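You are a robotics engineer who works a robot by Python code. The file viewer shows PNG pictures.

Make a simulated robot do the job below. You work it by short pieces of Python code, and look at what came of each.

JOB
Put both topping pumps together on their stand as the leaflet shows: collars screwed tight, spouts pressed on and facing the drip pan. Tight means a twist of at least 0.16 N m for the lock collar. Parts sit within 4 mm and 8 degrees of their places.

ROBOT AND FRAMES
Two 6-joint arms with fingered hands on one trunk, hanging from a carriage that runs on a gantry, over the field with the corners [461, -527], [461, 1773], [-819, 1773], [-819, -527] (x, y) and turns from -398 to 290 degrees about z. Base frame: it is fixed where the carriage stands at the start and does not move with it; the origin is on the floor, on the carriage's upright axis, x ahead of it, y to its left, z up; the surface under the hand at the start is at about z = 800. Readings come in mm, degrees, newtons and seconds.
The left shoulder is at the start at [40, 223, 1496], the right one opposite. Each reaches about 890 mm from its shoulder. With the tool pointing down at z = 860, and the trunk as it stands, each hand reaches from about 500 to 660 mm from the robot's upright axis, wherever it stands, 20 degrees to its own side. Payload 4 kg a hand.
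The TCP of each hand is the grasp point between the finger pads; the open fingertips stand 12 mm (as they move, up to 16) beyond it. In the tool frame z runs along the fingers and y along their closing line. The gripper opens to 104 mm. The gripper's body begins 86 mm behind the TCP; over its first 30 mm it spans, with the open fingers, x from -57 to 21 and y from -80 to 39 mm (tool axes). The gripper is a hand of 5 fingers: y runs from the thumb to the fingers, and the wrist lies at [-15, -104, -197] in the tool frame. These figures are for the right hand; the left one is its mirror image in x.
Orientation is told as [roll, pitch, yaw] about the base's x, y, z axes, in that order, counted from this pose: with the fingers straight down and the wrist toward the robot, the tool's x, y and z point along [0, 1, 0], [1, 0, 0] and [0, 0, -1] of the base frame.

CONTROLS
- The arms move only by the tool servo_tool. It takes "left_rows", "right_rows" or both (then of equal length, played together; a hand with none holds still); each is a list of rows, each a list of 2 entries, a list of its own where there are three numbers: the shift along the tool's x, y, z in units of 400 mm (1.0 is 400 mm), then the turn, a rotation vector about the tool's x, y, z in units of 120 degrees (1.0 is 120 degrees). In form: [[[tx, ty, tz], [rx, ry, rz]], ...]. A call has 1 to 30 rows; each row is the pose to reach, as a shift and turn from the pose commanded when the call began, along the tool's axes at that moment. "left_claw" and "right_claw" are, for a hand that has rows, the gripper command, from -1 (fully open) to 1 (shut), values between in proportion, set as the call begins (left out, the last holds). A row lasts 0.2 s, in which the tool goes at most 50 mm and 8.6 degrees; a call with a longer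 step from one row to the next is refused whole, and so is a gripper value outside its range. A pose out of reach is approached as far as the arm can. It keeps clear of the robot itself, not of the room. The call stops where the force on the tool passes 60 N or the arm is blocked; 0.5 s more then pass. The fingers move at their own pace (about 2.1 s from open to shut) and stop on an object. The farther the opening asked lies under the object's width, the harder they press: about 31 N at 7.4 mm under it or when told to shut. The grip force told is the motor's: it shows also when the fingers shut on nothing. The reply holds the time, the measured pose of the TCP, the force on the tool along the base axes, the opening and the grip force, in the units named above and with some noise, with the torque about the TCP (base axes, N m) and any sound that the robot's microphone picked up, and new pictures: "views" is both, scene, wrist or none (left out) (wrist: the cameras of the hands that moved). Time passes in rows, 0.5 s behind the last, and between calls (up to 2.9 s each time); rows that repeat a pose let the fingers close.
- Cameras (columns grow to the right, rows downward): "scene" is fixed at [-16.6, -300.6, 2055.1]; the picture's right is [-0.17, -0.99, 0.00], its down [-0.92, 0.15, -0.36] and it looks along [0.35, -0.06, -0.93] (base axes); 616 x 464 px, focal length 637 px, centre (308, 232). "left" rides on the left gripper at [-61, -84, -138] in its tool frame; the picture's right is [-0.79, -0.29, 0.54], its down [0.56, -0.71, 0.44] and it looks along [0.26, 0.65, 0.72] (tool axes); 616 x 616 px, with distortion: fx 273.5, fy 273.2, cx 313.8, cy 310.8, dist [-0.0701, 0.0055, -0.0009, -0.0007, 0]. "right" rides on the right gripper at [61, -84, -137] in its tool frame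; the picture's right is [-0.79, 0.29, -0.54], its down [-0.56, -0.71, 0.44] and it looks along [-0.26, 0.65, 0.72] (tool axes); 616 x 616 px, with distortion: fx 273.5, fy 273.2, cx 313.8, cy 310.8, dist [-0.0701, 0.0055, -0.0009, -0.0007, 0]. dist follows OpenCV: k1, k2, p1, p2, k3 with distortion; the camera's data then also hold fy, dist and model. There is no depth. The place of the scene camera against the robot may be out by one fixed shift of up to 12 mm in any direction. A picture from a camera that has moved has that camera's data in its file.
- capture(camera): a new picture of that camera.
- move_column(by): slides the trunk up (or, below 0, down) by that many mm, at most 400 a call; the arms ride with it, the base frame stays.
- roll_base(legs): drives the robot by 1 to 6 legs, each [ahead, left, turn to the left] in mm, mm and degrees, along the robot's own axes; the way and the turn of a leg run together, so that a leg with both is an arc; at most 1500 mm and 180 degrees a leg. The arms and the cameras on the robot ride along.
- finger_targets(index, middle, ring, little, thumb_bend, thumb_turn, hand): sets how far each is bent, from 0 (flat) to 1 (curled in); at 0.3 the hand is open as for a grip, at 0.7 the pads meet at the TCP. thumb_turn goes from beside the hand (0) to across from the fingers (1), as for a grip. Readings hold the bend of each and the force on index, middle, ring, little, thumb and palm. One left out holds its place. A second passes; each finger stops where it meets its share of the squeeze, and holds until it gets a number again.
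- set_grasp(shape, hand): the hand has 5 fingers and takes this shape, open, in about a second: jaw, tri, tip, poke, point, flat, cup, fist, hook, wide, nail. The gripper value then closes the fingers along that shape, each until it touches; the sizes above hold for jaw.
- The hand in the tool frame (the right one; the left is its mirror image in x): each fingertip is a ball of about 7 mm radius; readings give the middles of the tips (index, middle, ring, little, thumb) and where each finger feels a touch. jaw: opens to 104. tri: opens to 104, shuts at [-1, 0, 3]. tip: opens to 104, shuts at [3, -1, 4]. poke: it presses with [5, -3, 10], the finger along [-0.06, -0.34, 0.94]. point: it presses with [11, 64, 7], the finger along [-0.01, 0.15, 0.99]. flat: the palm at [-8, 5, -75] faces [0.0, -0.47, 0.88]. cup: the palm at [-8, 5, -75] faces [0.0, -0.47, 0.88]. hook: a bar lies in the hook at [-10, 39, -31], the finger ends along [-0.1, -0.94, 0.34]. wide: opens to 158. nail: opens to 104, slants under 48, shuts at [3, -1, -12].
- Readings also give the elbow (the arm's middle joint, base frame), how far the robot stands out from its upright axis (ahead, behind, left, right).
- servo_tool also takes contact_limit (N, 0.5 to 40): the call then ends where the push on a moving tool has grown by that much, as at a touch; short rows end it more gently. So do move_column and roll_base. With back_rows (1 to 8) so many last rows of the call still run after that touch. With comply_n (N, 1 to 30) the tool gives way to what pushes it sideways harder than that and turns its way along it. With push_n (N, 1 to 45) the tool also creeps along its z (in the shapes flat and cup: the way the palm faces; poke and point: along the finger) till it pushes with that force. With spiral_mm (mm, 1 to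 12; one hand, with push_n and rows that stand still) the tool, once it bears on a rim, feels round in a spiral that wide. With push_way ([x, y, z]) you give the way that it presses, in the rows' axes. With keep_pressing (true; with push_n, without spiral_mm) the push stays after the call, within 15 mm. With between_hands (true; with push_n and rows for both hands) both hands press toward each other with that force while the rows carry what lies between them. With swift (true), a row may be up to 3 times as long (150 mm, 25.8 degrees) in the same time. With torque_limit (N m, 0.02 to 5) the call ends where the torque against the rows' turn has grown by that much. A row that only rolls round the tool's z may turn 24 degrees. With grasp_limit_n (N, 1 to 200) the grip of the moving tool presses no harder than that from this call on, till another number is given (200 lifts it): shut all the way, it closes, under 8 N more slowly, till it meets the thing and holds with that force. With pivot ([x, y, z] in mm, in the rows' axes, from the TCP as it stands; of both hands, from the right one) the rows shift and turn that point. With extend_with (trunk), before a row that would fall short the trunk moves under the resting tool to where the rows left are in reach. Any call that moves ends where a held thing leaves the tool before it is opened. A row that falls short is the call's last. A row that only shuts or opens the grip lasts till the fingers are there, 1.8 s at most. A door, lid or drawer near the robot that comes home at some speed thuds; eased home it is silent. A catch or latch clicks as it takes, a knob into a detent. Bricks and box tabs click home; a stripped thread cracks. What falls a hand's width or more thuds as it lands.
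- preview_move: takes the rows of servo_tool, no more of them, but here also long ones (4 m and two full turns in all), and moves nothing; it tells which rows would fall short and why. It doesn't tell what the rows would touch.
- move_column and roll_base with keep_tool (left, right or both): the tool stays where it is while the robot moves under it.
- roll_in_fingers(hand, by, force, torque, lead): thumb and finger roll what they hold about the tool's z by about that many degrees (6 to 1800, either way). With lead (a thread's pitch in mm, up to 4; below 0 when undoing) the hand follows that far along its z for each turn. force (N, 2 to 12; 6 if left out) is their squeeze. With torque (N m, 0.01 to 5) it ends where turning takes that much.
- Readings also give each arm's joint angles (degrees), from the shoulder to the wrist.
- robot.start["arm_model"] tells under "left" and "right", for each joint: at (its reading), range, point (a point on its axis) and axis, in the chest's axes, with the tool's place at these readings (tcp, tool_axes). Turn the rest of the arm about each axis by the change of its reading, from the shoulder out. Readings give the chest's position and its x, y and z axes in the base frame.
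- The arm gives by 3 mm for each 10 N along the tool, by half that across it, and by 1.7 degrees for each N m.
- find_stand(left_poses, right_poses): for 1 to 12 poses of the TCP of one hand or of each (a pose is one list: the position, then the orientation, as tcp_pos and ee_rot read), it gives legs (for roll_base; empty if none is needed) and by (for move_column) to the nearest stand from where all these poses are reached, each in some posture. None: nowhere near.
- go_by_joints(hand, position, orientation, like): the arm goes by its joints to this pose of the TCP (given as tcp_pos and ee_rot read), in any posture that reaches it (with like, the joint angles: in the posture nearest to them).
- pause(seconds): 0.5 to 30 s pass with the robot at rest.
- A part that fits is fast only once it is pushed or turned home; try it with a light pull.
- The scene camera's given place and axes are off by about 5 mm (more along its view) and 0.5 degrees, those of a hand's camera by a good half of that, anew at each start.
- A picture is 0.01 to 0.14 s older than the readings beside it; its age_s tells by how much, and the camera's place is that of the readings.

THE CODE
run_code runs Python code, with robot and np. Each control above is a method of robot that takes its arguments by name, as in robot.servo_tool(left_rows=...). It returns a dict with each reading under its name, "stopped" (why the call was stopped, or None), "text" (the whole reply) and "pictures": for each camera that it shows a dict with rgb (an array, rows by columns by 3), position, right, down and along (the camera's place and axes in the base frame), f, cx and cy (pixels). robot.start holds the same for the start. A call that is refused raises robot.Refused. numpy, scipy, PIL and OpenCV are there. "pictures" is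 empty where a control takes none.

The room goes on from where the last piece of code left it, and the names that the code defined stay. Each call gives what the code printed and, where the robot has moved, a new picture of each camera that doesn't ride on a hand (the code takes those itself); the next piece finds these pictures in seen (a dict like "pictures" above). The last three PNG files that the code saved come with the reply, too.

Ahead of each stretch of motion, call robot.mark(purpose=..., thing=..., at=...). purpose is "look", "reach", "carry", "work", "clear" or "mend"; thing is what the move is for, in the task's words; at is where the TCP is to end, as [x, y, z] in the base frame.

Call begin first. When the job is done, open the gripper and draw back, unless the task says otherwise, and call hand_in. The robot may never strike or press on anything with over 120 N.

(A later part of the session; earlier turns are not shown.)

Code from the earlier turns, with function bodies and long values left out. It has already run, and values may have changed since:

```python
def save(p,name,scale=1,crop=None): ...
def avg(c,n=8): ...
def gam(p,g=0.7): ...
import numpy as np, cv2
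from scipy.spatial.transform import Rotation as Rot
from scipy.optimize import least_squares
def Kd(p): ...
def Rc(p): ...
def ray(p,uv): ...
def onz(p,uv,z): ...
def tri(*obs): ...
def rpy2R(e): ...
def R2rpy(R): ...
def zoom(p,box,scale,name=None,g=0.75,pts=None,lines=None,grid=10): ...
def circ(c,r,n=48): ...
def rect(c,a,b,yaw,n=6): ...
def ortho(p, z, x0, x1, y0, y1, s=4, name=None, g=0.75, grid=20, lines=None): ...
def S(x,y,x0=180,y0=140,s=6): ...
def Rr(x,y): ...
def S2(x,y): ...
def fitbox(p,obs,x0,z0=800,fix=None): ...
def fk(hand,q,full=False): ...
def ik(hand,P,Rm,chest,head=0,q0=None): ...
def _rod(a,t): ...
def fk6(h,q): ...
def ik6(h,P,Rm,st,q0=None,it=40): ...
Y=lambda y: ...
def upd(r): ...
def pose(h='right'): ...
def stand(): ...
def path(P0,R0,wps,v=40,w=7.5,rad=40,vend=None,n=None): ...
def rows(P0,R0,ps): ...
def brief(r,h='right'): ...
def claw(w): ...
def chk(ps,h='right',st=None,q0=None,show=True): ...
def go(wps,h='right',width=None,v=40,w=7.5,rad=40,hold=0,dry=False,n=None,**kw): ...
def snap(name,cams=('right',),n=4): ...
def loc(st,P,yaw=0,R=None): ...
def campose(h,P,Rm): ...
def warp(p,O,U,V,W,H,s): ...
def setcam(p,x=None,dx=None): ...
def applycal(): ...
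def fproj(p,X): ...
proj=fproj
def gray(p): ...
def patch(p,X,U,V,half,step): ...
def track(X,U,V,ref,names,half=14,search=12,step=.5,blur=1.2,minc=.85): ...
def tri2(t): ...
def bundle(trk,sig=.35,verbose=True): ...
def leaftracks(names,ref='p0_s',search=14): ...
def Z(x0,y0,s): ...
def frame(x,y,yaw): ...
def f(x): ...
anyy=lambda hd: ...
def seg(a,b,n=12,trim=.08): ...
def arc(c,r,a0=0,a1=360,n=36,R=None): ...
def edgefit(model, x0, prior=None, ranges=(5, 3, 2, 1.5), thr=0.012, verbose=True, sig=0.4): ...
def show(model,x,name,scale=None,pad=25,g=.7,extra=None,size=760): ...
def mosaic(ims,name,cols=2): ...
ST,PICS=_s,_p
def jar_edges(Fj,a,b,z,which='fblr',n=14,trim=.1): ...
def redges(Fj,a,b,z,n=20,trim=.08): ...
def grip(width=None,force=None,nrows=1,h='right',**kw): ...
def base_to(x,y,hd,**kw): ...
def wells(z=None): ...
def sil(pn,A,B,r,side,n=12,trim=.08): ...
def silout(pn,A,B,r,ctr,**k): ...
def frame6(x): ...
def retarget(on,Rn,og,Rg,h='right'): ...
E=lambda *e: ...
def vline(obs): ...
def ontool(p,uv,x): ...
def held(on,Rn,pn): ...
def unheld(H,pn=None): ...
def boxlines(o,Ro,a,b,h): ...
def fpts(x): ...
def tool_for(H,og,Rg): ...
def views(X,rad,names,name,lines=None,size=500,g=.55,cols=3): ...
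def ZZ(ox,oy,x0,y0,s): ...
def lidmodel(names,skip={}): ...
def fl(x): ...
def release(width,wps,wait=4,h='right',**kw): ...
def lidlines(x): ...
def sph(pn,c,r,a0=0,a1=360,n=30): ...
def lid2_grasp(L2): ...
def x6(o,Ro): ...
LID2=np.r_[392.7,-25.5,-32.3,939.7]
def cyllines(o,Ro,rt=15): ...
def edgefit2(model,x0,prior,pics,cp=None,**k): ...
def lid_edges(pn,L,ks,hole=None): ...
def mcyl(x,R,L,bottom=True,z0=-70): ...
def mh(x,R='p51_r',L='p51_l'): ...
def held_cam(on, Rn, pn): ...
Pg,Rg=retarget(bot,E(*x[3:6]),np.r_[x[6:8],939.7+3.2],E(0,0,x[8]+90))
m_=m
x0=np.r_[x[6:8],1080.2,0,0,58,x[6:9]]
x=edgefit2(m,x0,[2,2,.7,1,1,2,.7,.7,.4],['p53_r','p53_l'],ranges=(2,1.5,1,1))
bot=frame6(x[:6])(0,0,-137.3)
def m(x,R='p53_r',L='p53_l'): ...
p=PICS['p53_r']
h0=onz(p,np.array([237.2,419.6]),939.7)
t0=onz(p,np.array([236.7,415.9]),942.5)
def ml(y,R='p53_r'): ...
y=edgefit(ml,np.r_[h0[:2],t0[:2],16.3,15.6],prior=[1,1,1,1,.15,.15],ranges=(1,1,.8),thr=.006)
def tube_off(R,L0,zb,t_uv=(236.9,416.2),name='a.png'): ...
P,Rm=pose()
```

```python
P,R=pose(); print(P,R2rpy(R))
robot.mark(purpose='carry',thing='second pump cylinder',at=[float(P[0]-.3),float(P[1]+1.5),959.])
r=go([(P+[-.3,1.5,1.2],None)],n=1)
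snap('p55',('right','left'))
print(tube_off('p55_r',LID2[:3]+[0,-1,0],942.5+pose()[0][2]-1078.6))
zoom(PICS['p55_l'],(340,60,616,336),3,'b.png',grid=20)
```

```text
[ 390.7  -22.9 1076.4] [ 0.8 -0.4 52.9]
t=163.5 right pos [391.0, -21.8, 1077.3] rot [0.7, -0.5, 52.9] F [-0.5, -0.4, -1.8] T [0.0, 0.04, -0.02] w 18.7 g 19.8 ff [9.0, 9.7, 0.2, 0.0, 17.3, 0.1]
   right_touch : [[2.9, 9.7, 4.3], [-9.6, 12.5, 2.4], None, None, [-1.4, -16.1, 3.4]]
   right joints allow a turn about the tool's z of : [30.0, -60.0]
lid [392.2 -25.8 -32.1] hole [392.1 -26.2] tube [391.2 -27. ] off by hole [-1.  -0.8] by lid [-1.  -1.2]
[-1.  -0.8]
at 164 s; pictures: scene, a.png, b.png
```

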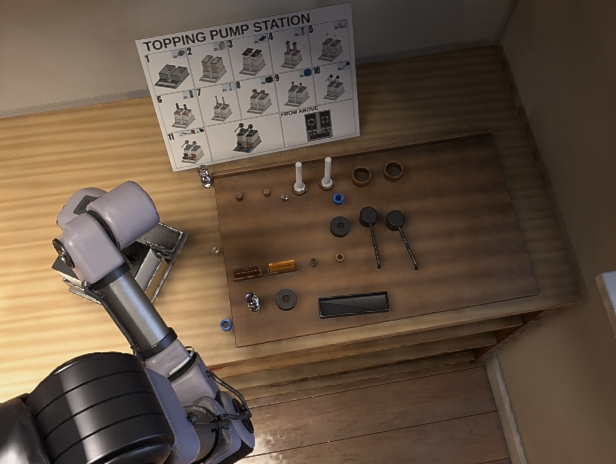

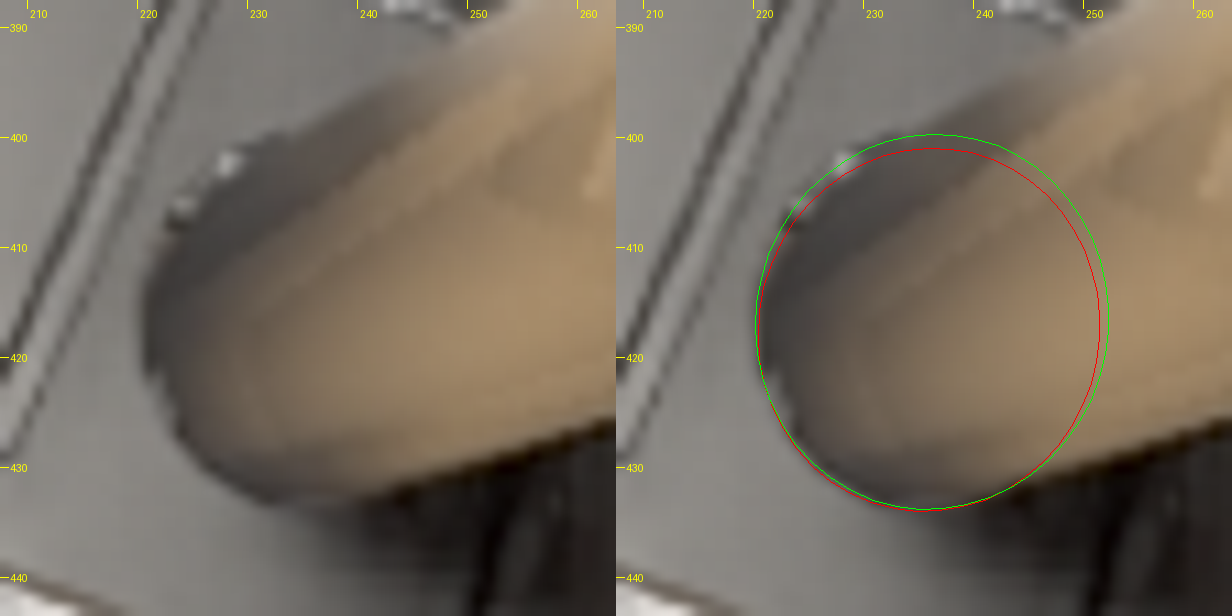

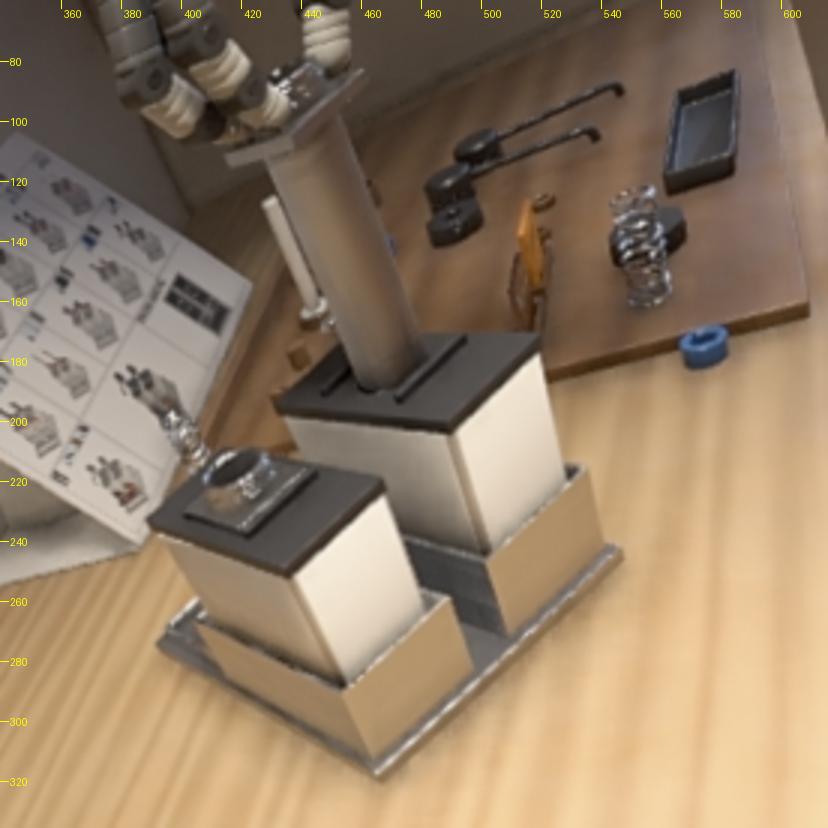

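```python
P,R=pose()
ps=[(P+[.7,.8,-.3],R),(P+[.7,.8,-3],R),(P+[.7,.8,-6],R),(P+[.7,.8,-10],R),(P+[.7,.8,-14],R)]
r=upd(robot.servo_tool(right_rows=rows(P,R,ps),contact_limit=3)); brief(r)
snap('p56',('right','left'))
mosaic([zoom(PICS['p56_r'],(180,280,400,480),3,grid=20),zoom(PICS['p56_l'],(400,60,540,220),4,grid=20)],'a.png')
```

```text
t=165.0 right pos [391.4, -20.9, 1064.6] rot [0.8, -0.4, 52.9] F [-0.1, -0.7, -1.5] T [-0.04, -0.02, 0.01] w 18.7 g 19.4 ff [8.8, 9.7, 0.1, 0.0, 17.4, 0.0]
   right_touch : [[3.6, 10.2, 4.2], [-9.3, 12.1, 3.3], None, None, [-0.3, -15.6, 3.2]]
   right joints allow a turn about the tool's z of : [30.0, -60.0]
at 165 s; pictures: scene, a.png
```

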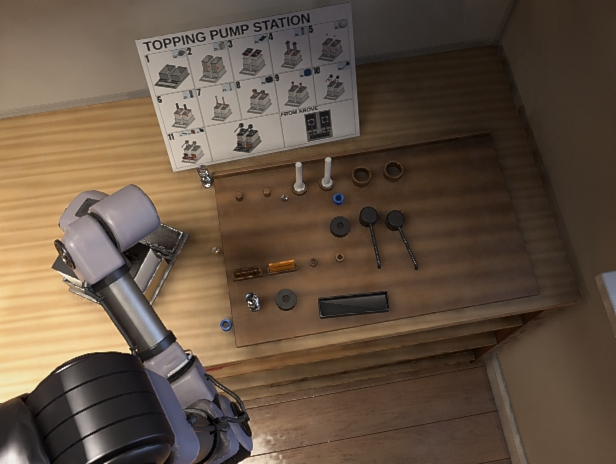

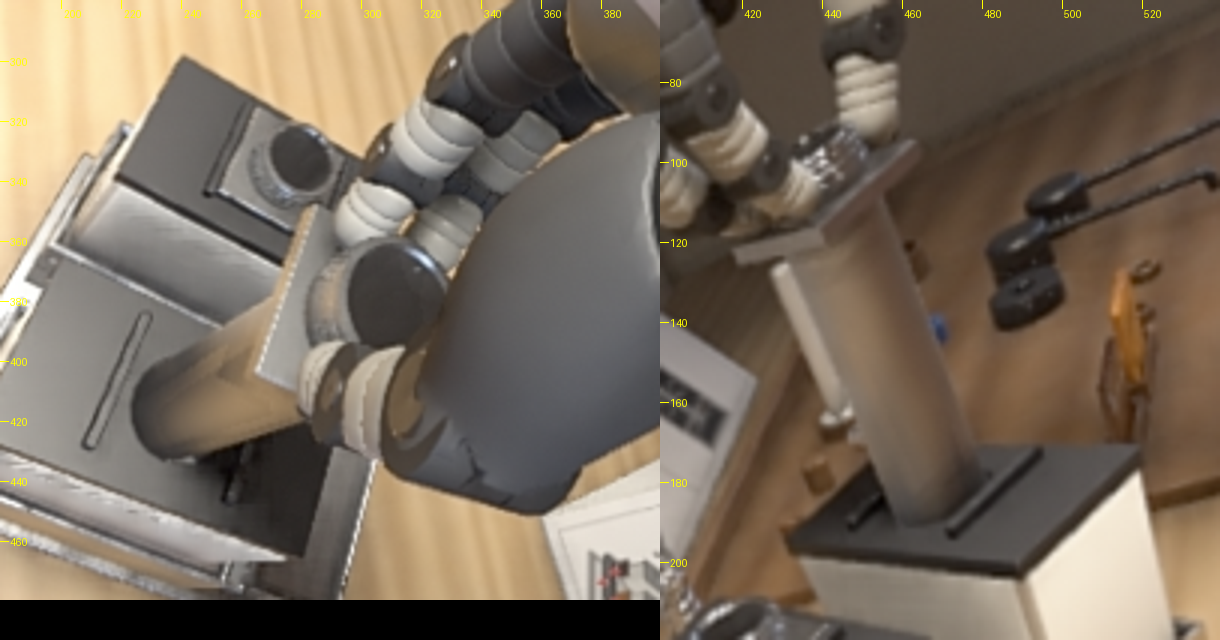

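```python
P,R=pose()
r=go([(np.array([P[0]-.2,P[1]-1.2,972.]),None)],v=12,contact_limit=6)
snap('p57',('right','left'))
mosaic([zoom(PICS['p57_r'],(180,280,400,480),3,grid=20),zoom(PICS['p57_l'],(420,120,540,220),6,grid=20)],'a.png')
```

```text
t=169.2 right pos [390.2, -23.7, 973.0] rot [0.8, -0.5, 52.9] F [1.0, -0.5, -1.4] T [-0.03, 0.01, -0.02] w 19.0 g 20.7 ff [9.3, 10.8, 0.0, 0.0, 18.6, 0.0]
   right_touch : [[3.9, 10.5, 3.6], [-9.2, 12.8, 2.9], None, None, [0.0, -15.8, 2.9]]
   right joints allow a turn about the tool's z of : [40.0, -80.0]
at 169 s; pictures: scene, a.png
```

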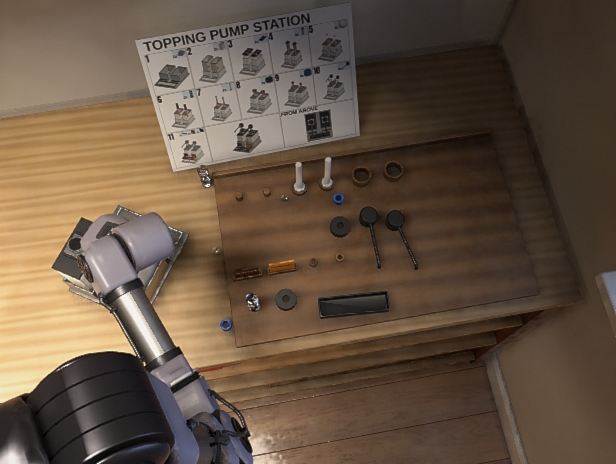

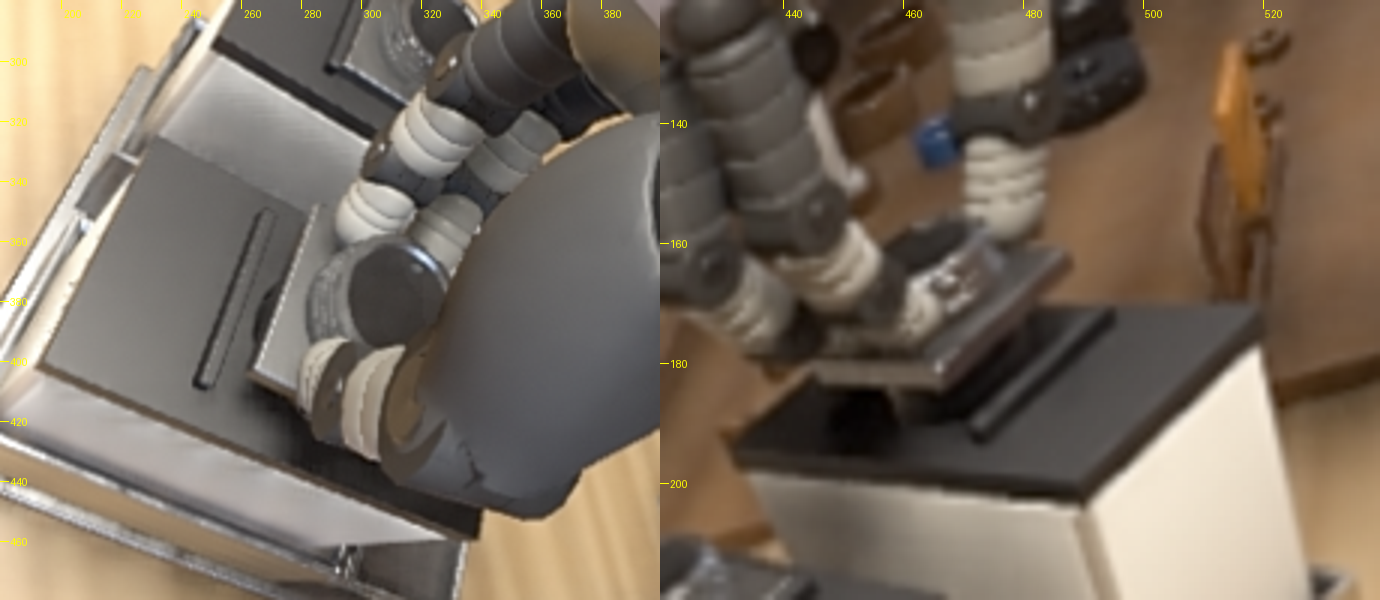

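```python
p=PICS['p57_r']
def yw(a,b): d=np.array(b)-np.array(a); return np.degrees(np.arctan2(d[1],d[0]))
a=onz(p,[268.3,350],942.); b=onz(p,[247.7,408.3],942.); print(a,b,yw(b,a))
a=onz(p,[285.3,349],958.5); b=onz(p,[264.7,403.3],958.5); print(a,b,yw(b,a))
zoom(p,(230,335,310,425),11,'a.png')
```

```text
[383.6   3.2 942. ] [361.3 -34.  942. ] 59.08399004355878
[387.5  -2.4 958.5] [365.5 -34.9 958.5] 55.8616095140518
at 169 s; pictures: a.png
```

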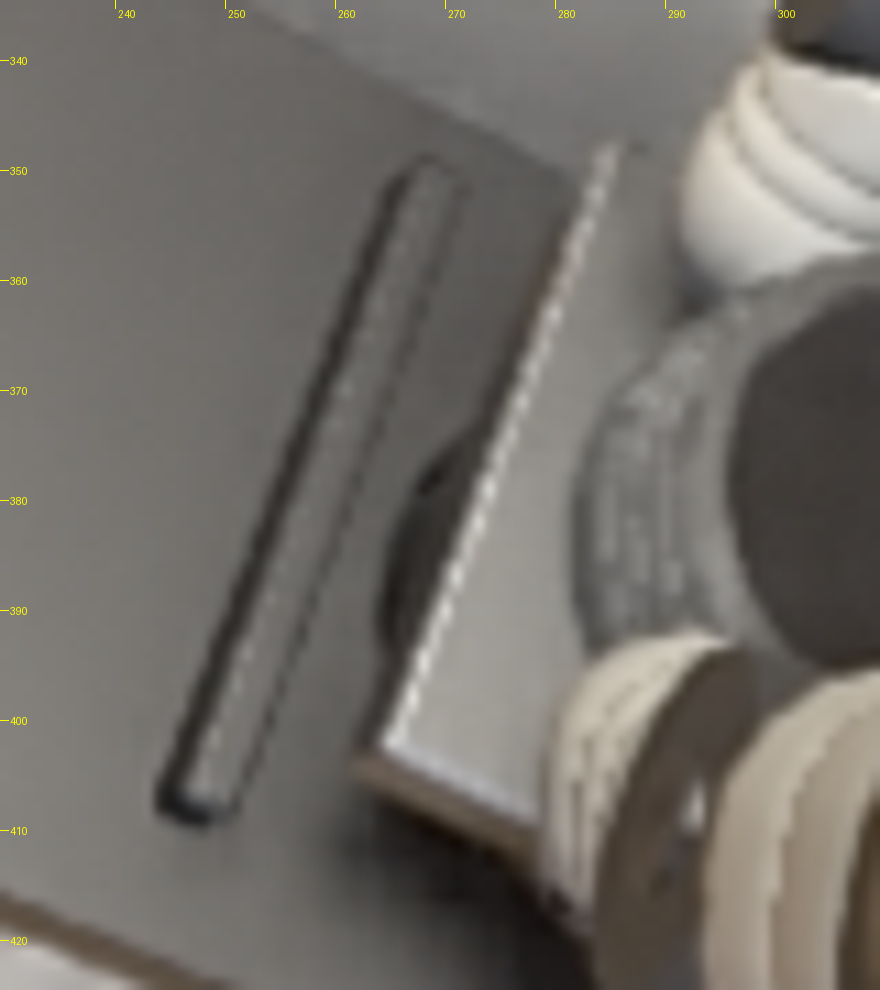

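```python
a=onz(p,[271.4,352],942.); b=onz(p,[250.8,408.5],942.); y1=yw(b,a)
a=onz(p,[284.3,348.8],958.5); b=onz(p,[264.7,402.0],958.5); y2=yw(b,a); print(y1,y2)
P,R=pose()
dy=float(np.clip(y1-y2,-2,2)); 
Rn=Rot.from_euler('z',dy,degrees=True).as_matrix()@R
Pn=P+[0.2,0,0]
ps=[(Pn+[0,0,-4],Rn),(Pn+[0,0,-8],Rn),(Pn+[0,0,-11],Rn),(Pn+[0,0,-13.5],Rn),(Pn+[0,0,-16],Rn),(Pn+[0,0,-18],Rn)]
r=upd(robot.servo_tool(right_rows=rows(P,R,ps),contact_limit=5)); brief(r)
snap('p58',('right','left'))
mosaic([zoom(PICS['p58_r'],(220,280,380,440),4,grid=20),zoom(PICS['p58_l'],(380,140,540,270),5,grid=20)],'a.png')
```

```text
58.09815921423075 56.49838229083348
t=171.1 right pos [391.6, -21.4, 957.5] rot [0.7, -0.5, 54.4] F [0.2, 0.2, 1.4] T [0.03, 0.02, 0.02] w 19.5 g 19.5 ff [9.9, 11.3, 0.0, 0.0, 19.2, 0.1]
   STOPPED: stopped in row 6 (right hand): the force on the tool changed by as much as was asked; the commanded pose now lies on the row's line, as far along as the tool got
   right_touch : [[4.0, 9.4, 5.2], [-9.2, 12.3, 2.6], None, None, [-1.8, -16.4, 3.8]]
   right joints allow a turn about the tool's z of : [40.0, -80.0]
   stopped in row 6 (right hand) : the force on the tool changed by as much as was asked; the commanded pose now lies on the row's line, as far along as the tool got
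at 171 s; pictures: scene, a.png
```

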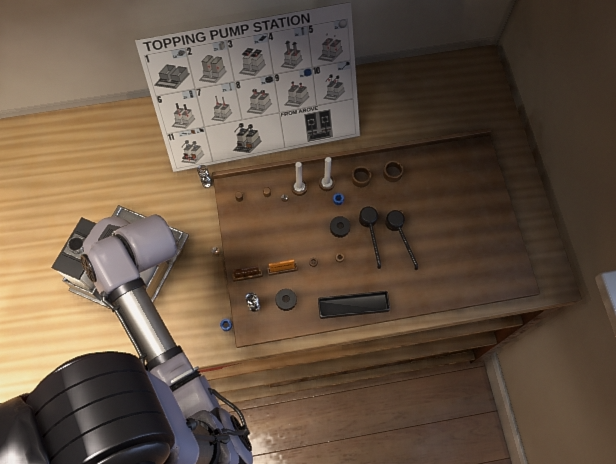

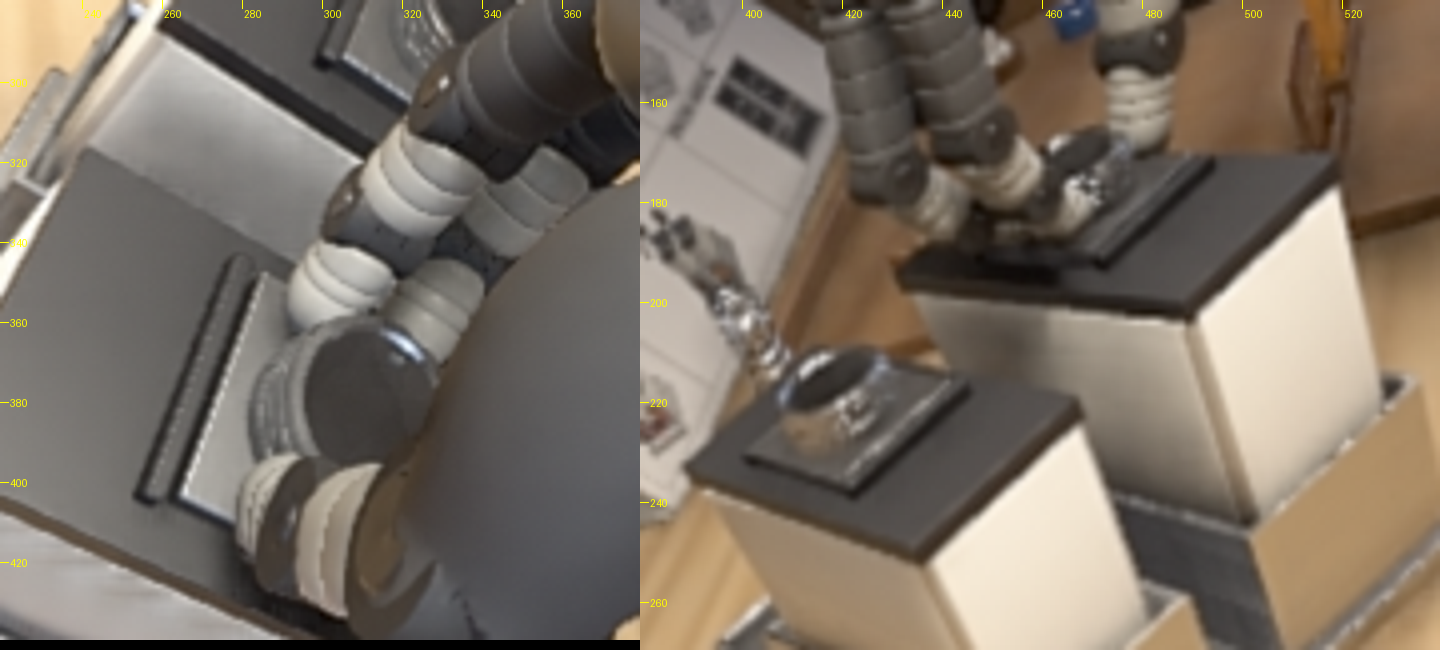

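```python
print([k for k in ST['r'] if k.startswith('right')])
print(ST['r'].get('right_fingertips'))
s=snap('p59',('scene',))
zoom(s,(190,160,310,340),6,'a.png',pts=[[441.7,-185.9,807],[530,-346,818],[310,-245,812],[595,-185,802],[282.2,-187.6,813.4]])
P,R=pose()
wps=[(P+[0,0,40],R),(np.array([420,-120,990.]),Y(30)),(np.array([440,-183,880.]),Y(10))]
ps=path(P,R,wps); chk(ps); chk([(np.array([441,-186,812.]),Y(10))],q0=chk(ps,show=False)[2])
```

```text
['right_tcp_pos', 'right_ee_rot', 'right_contact_force', 'right_wrist_torque', 'right_gripper_width', 'right_gripper_force', 'right_shape', 'right_bend', 'right_finger forces', 'right_fingertips', 'right_touch', 'right_joint angles', 'right_elbow', "right joints allow a turn about the tool's z of"]
[[7.2, 12.7, 4.3], [-10.2, 16.7, 3.1], [-26.4, -4.6, -64.7], [-42.7, -7.0, -69.7], [0.6, -21.2, 3.2]]
chk right rows 10 err 0.0 margin (28, 2) qend [-13.1  17.3  89.2   8.5 -39.9  14.4] elbow ymin -264.0 xmax 38.0 zmin 1154.0
chk right rows 1 err 0.0 margin (37, 0) qend [ -7.3  14.2  71.3   9.5 -27.9   9.1] elbow ymin -219.0 xmax 62.0 zmin 1162.0
at 171 s; pictures: a.png
```

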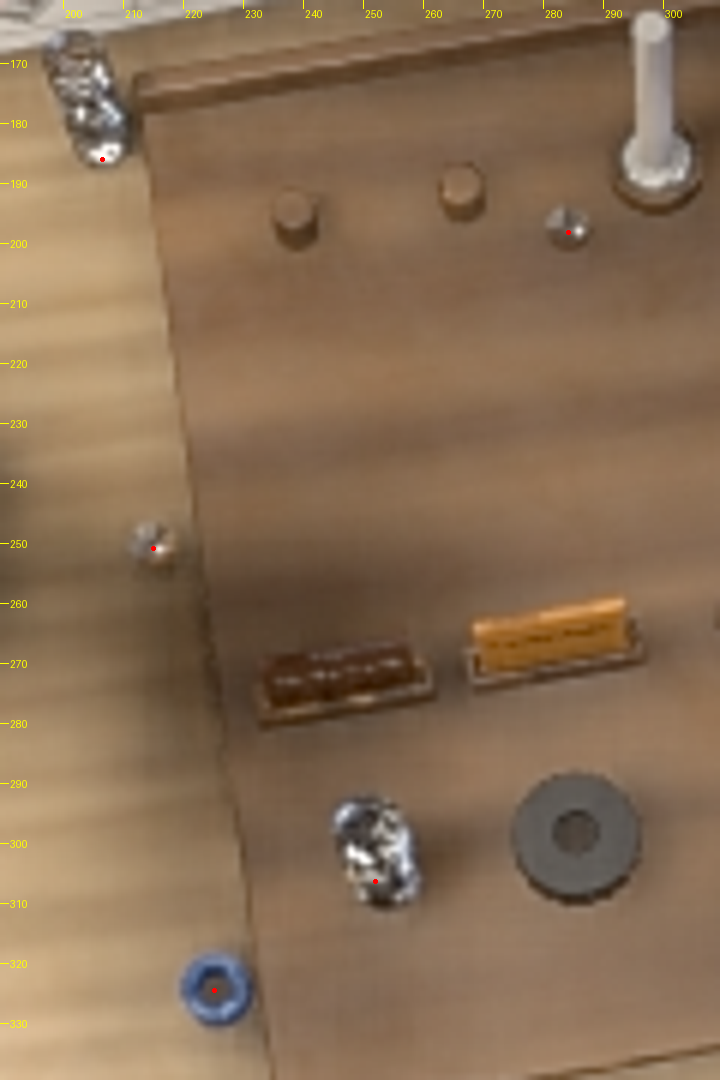

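```python
robot.mark(purpose='clear',thing='second pump cylinder',at=[float(P[0]),float(P[1]),float(P[2]+45)])
r=release(49,[(P+[0,0,45],R)])
robot.mark(purpose='reach',thing='first steel ball',at=[441,-184,812])
P,R=pose()
r=go([(np.array([420,-120,990.]),Y(30)),(np.array([440,-180,865.]),Y(10))],width=36)
print(r['right_fingertips'])
snap('p60',('right','left'))
zoom(PICS['p60_r'],(0,0,616,616),1.6,'a.png',grid=50,pts=[[441.7,-185.9,807],[530,-346,818],[310,-245,812],[595,-185,802],[282.2,-187.6,813.4]])
zoom(PICS['p60_l'],(340,60,616,336),3,'b.png',grid=20)
```

```text
chk right rows 7 err 0.0 margin (27, 6) qend [ -9.3   6.3 117.1  26.3 -75.6 -30.9] elbow ymin -180.0 xmax 34.0 zmin 1154.0
t=173.9 right pos [390.8, -23.6, 1002.3] rot [0.6, -0.4, 54.3] F [-0.6, -1.0, 0.2] T [0.01, -0.02, -0.02] w 49.2 g 0.1 ff [0.0, 0.1, 0.1, 0.0, 0.1, 0.1]
   right joints allow a turn about the tool's z of : [40.0, -70.0]
t=176.1 right pos [440.6, -179.6, 865.1] rot [0.1, 0.2, 10.2] F [-0.1, 0.5, 0.5] T [0.0, -0.01, 0.01] w 35.3 g 0.1 ff [0.0, 0.1, 0.0, 0.1, 0.1, 0.1]
   right joints allow a turn about the tool's z of : [170.0, -140.0]
[[7.9, 24.5, 3.7], [-10.2, 24.6, 3.8], [-26.5, -6.9, -55.1], [-42.3, -9.9, -62.2], [0.3, -26.2, 3.0]]
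at 176 s; pictures: scene, a.png, b.png
```

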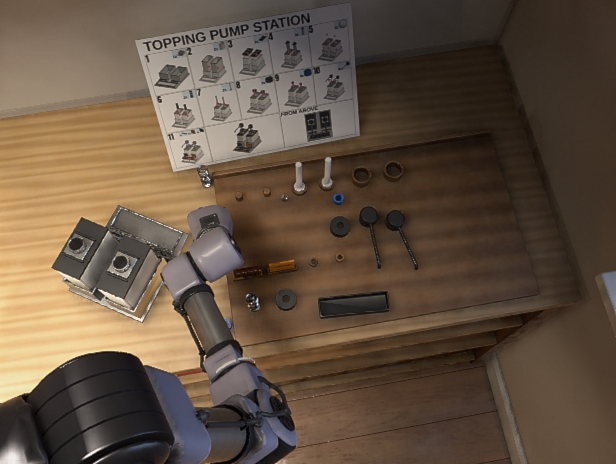

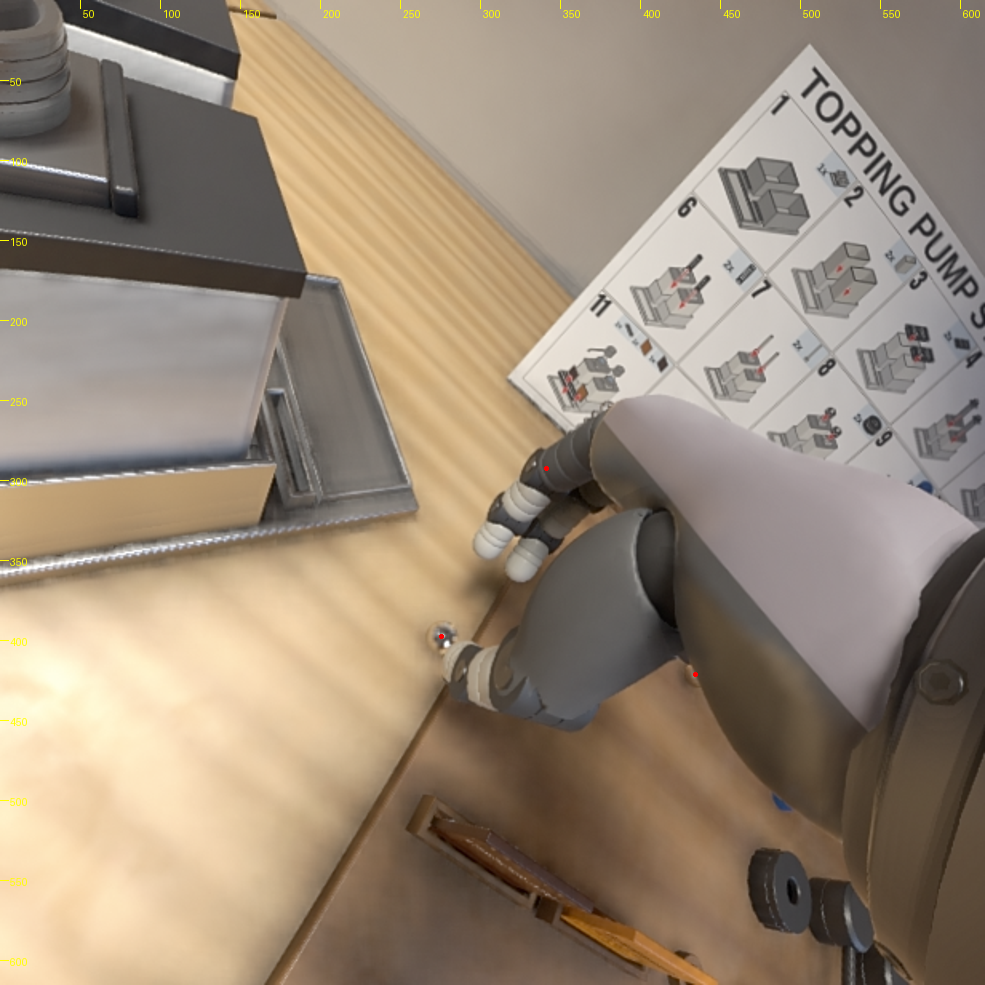

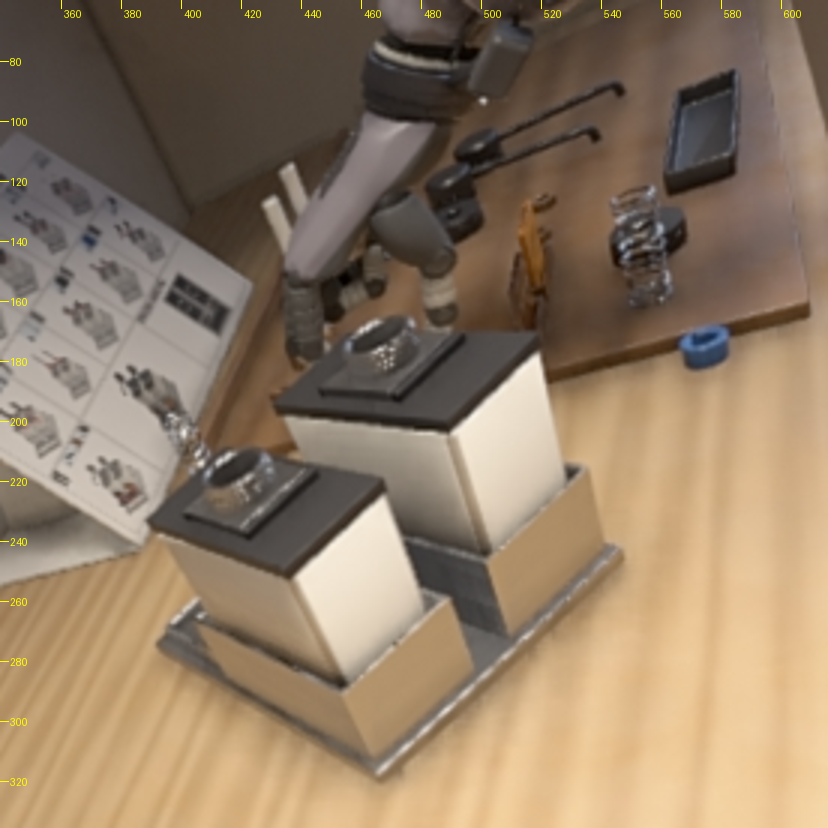

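```python
p=PICS['p60_r']
zoom(p,(250,370,320,440),12,'a.png')
zoom(p,(140,160,280,340),6,'b.png')
zoom(p,(0,0,110,110),8,'c.png')
```

```text
at 176 s; pictures: a.png, b.png, c.png
```

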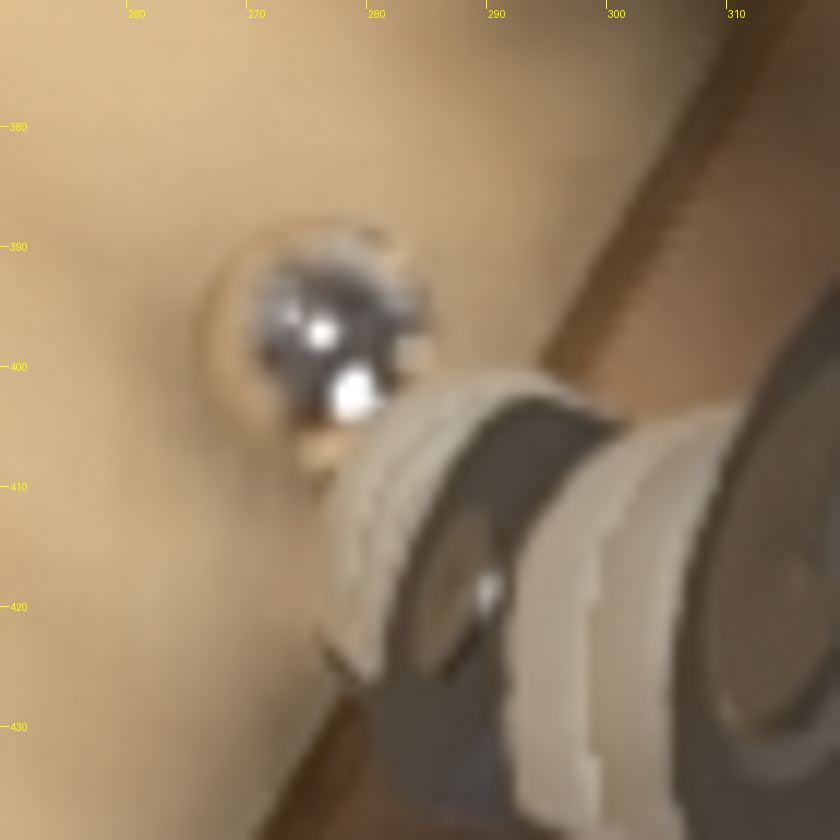

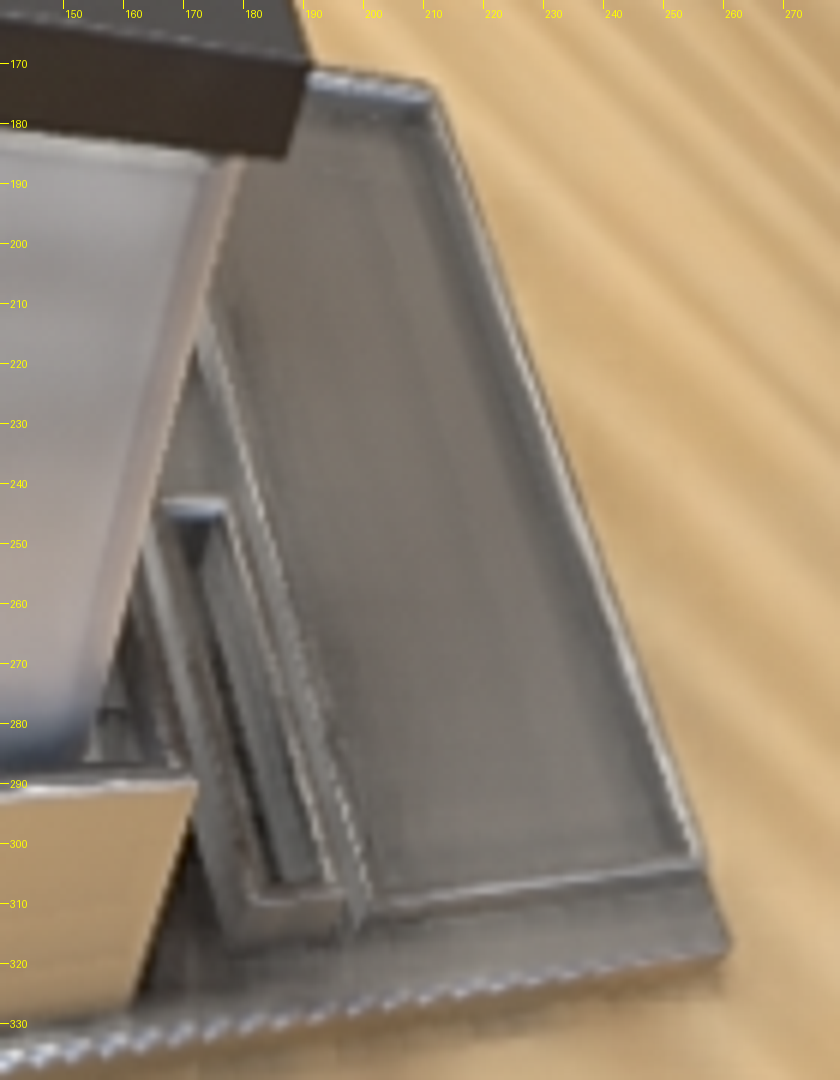

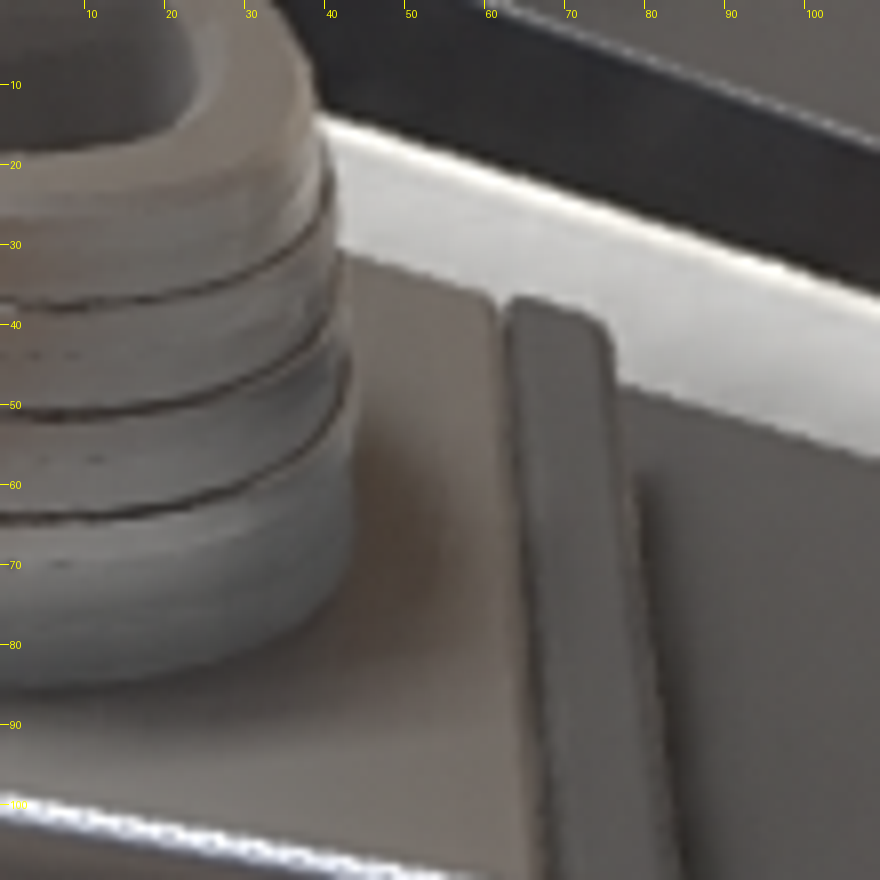

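```python
pts=np.array([[265.7,398],[267.5,392.2],[271,389],[276,387.4],[281,388.6],[284.2,392.3],[285.5,397],[267,403.5],[271,407.3]])
V=ray(p,pts)
def fitcone(V):
    f=lambda x:np.degrees(np.arccos(V@(x[:3]/np.linalg.norm(x[:3]))))-x[3]
    r=least_squares(lambda x:np.r_[f(x),np.linalg.norm(x[:3])-1],np.r_[V.mean(0),2]); return r.x[:3]/np.linalg.norm(r.x[:3]),r.x[3]
d,al=fitcone(V)
o=p['position']; s=np.sin(np.radians(al)); t=(801.5-o[2])/(d[2]-s); C=o+t*d; print('ball',C,'r',t*s)
for uv in [[294.3,399],[313.5,369.5],[270.5,439],[278,427]]: print('foot',onz(p,uv,801.5))
for uv in [[298.7,401],[319,372],[275.5,439]]: print('top',onz(p,uv,811.5))
print(tri((p,proj(p,C)),(PICS['p59_s'],[215,250.3])))
P,R=pose(); 
T=np.array(ST['r']['right_fingertips']); zoom(p,(260,300,350,440),7,'a.png',pts=P+T[[0,1,4]]@R.T)
```

```text
ball [ 440.7 -185.9  809.2] r 7.74600269134183
foot [ 454.  -202.   801.5]
foot [ 488.9 -203.5  801.5]
foot [ 416.3 -202.   801.5]
foot [ 427.  -202.3  801.5]
top [ 450.1 -202.7  811.5]
top [ 484.  -205.7  811.5]
top [ 415.3 -201.9  811.5]
(array([ 442. , -186.1,  808.2]), [0.95, 0.34])
at 176 s; pictures: a.png
```

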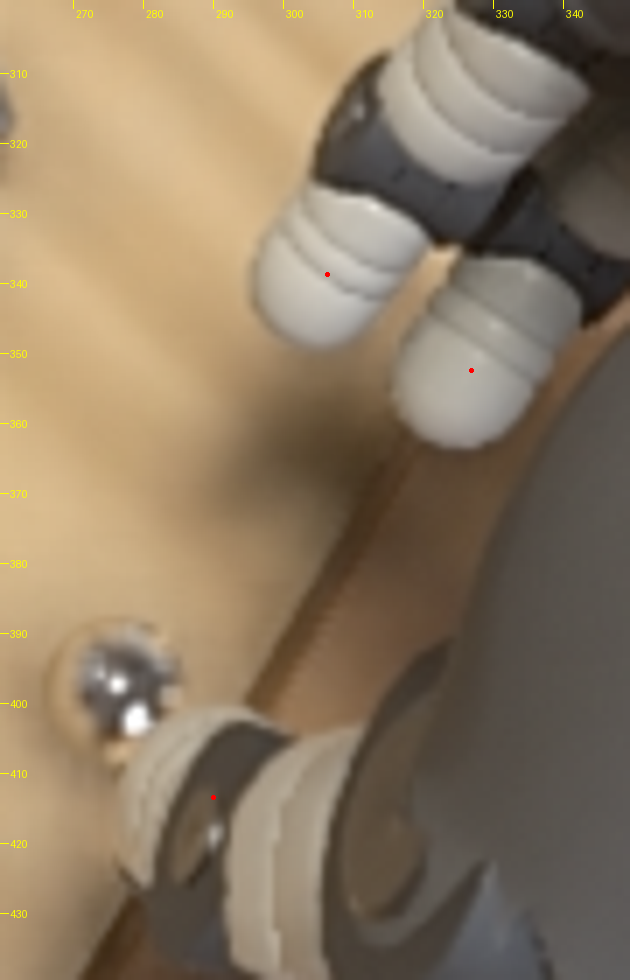

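```python
G=np.array([440.2,-184.3,814.])
robot.mark(purpose='reach',thing='first steel ball',at=list(G))
r=go([(G+[0,0,22],Y(10)),(G,Y(10))],width=27,v=18,rad=10)
print(r['right_fingertips'])
snap('p61')
zoom(PICS['p61_r'],(260,320,350,440),7,'a.png')
P,R=pose(); 
import inspect
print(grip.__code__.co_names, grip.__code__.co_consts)
```

```text
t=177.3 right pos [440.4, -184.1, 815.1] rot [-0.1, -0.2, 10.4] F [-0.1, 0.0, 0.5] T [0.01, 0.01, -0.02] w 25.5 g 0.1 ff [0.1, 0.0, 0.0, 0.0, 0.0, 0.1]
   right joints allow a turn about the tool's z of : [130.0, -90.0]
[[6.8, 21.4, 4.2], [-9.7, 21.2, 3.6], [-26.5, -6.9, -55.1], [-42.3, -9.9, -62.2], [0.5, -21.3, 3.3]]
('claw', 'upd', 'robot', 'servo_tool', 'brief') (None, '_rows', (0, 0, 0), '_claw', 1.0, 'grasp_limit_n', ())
at 177 s; pictures: scene, a.png
```

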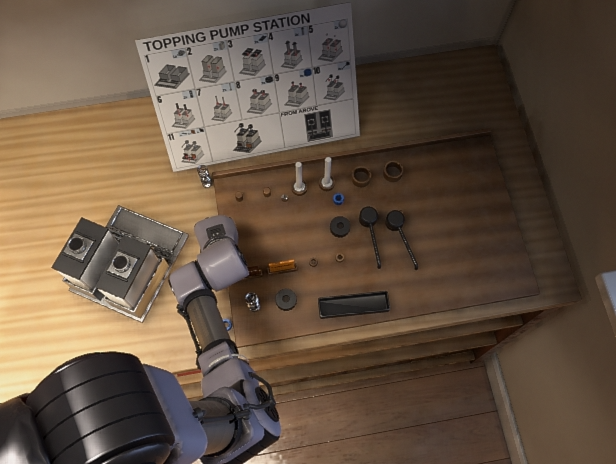

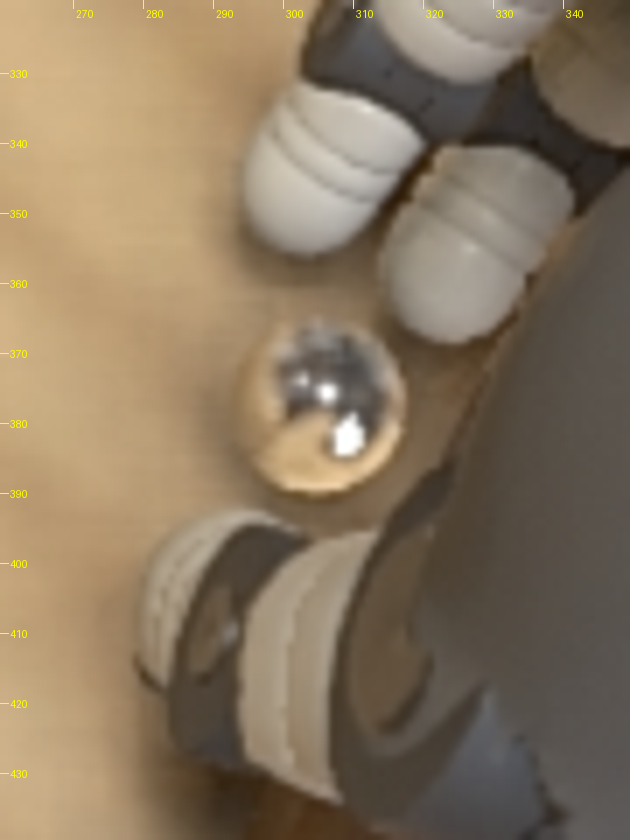

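```python
r=upd(robot.servo_tool(right_rows=[[[0,0,1.2/400],[0,0,0]]]*4,right_claw=1.0,grasp_limit_n=8)); brief(r); print(r['right_fingertips'])
snap('p62')
zoom(PICS['p62_r'],(260,320,350,440),7,'a.png')
```

```text
t=178.6 right pos [441.1, -182.8, 812.9] rot [-0.1, -0.2, 10.4] F [0.3, -0.4, 0.2] T [0.0, -0.01, -0.02] w 8.3 g 8.3 ff [3.5, 3.6, 0.0, 0.1, 6.7, 0.0]
   left_mean force : [-0.12, -0.01, 0.06]
   right_mean force : [0.08, 0.29, 0.72]
   right_touch : [[3.2, 4.7, 3.7], [-7.1, 5.6, 3.2], None, None, [-0.9, -9.2, 2.6]]
   right joints allow a turn about the tool's z of : [130.0, -90.0]
[[6.1, 9.4, 4.4], [-10.1, 11.5, 3.2], [-25.7, -6.7, -57.3], [-42.2, -10.4, -63.0], [0.0, -14.2, 2.8]]
at 179 s; pictures: scene, a.png
```

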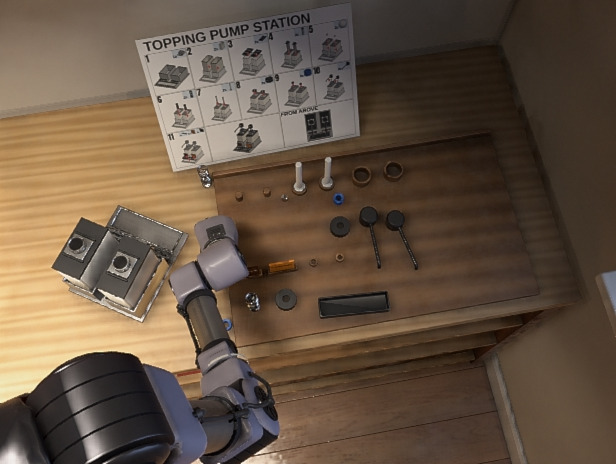

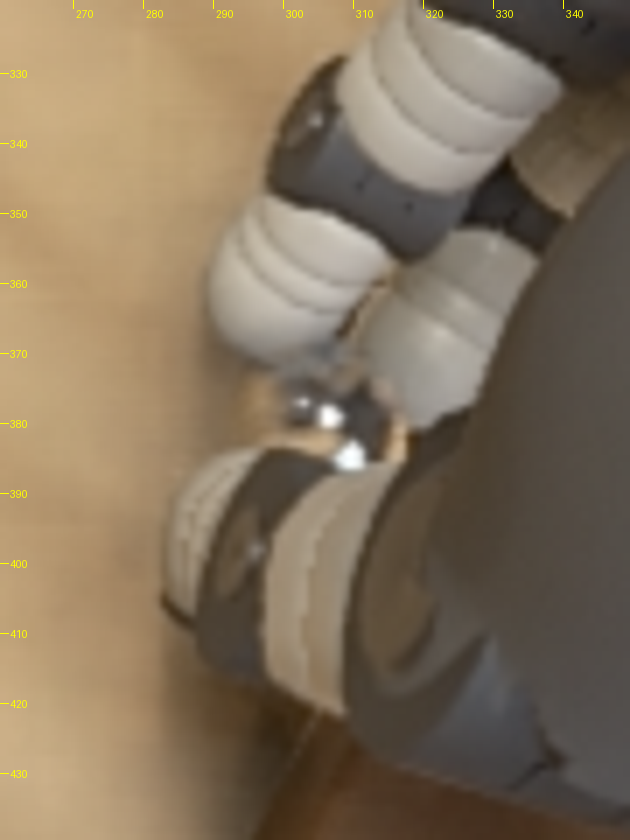

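```python
NL=np.array([444.2,50.3,959.]); NR=np.array([392.4,-25.9,959.])
def tcp_for(X,R,off): return np.array(X,float)-R@np.array(off,float)
P,R=pose()
Rg=Y(28); G=tcp_for(NL+[0,0,11],Rg,[-1.5,-1.3,3.3]); print(G)
wps=[(P+[0,0,60],R),(np.array([445,-150,1000.]),Y(15)),(G+[0,0,27],Rg),(G,Rg)]
e,m,q=chk(path(P,R,wps))
if e<1 and m>8:
    robot.mark(purpose='carry',thing='first steel ball',at=list(G))
    r=go(wps)
    snap('p63',('right','left'))
    mosaic([zoom(PICS['p63_r'],(240,320,360,440),6,lines=[circ(NL,12.6)]),zoom(PICS['p63_l'],(380,170,480,260),7,lines=[circ(NL,12.6)])],'a.png')
```

```text
[444.6  52.2 973.3]
chk right rows 13 err 0.0 margin (9, 11) qend [ -0.2 -13.2  98.9  -6.3 -62.2 -11.6] elbow ymin -266.0 xmax 54.0 zmin 1151.0
t=181.3 right pos [446.8, 32.8, 997.3] rot [0.1, 0.1, 26.7] F [1.1, 0.7, -0.7] T [0.02, 0.02, 0.0] w 7.0 g 7.9 ff [3.9, 4.2, 0.0, 0.0, 6.9, 0.0]
   right_touch : [[2.1, 5.1, 4.8], [-9.2, 6.3, 4.3], None, None, [0.2, -8.5, 4.3]]
   right hand out of reach, approached as far as the arm can : row 11 (row 11: the arm would meet the robot's body; short by 8.0 mm and 0.0 degrees)
   right joints allow a turn about the tool's z of : [0.0, -110.0]
at 181 s; pictures: scene, a.png
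```

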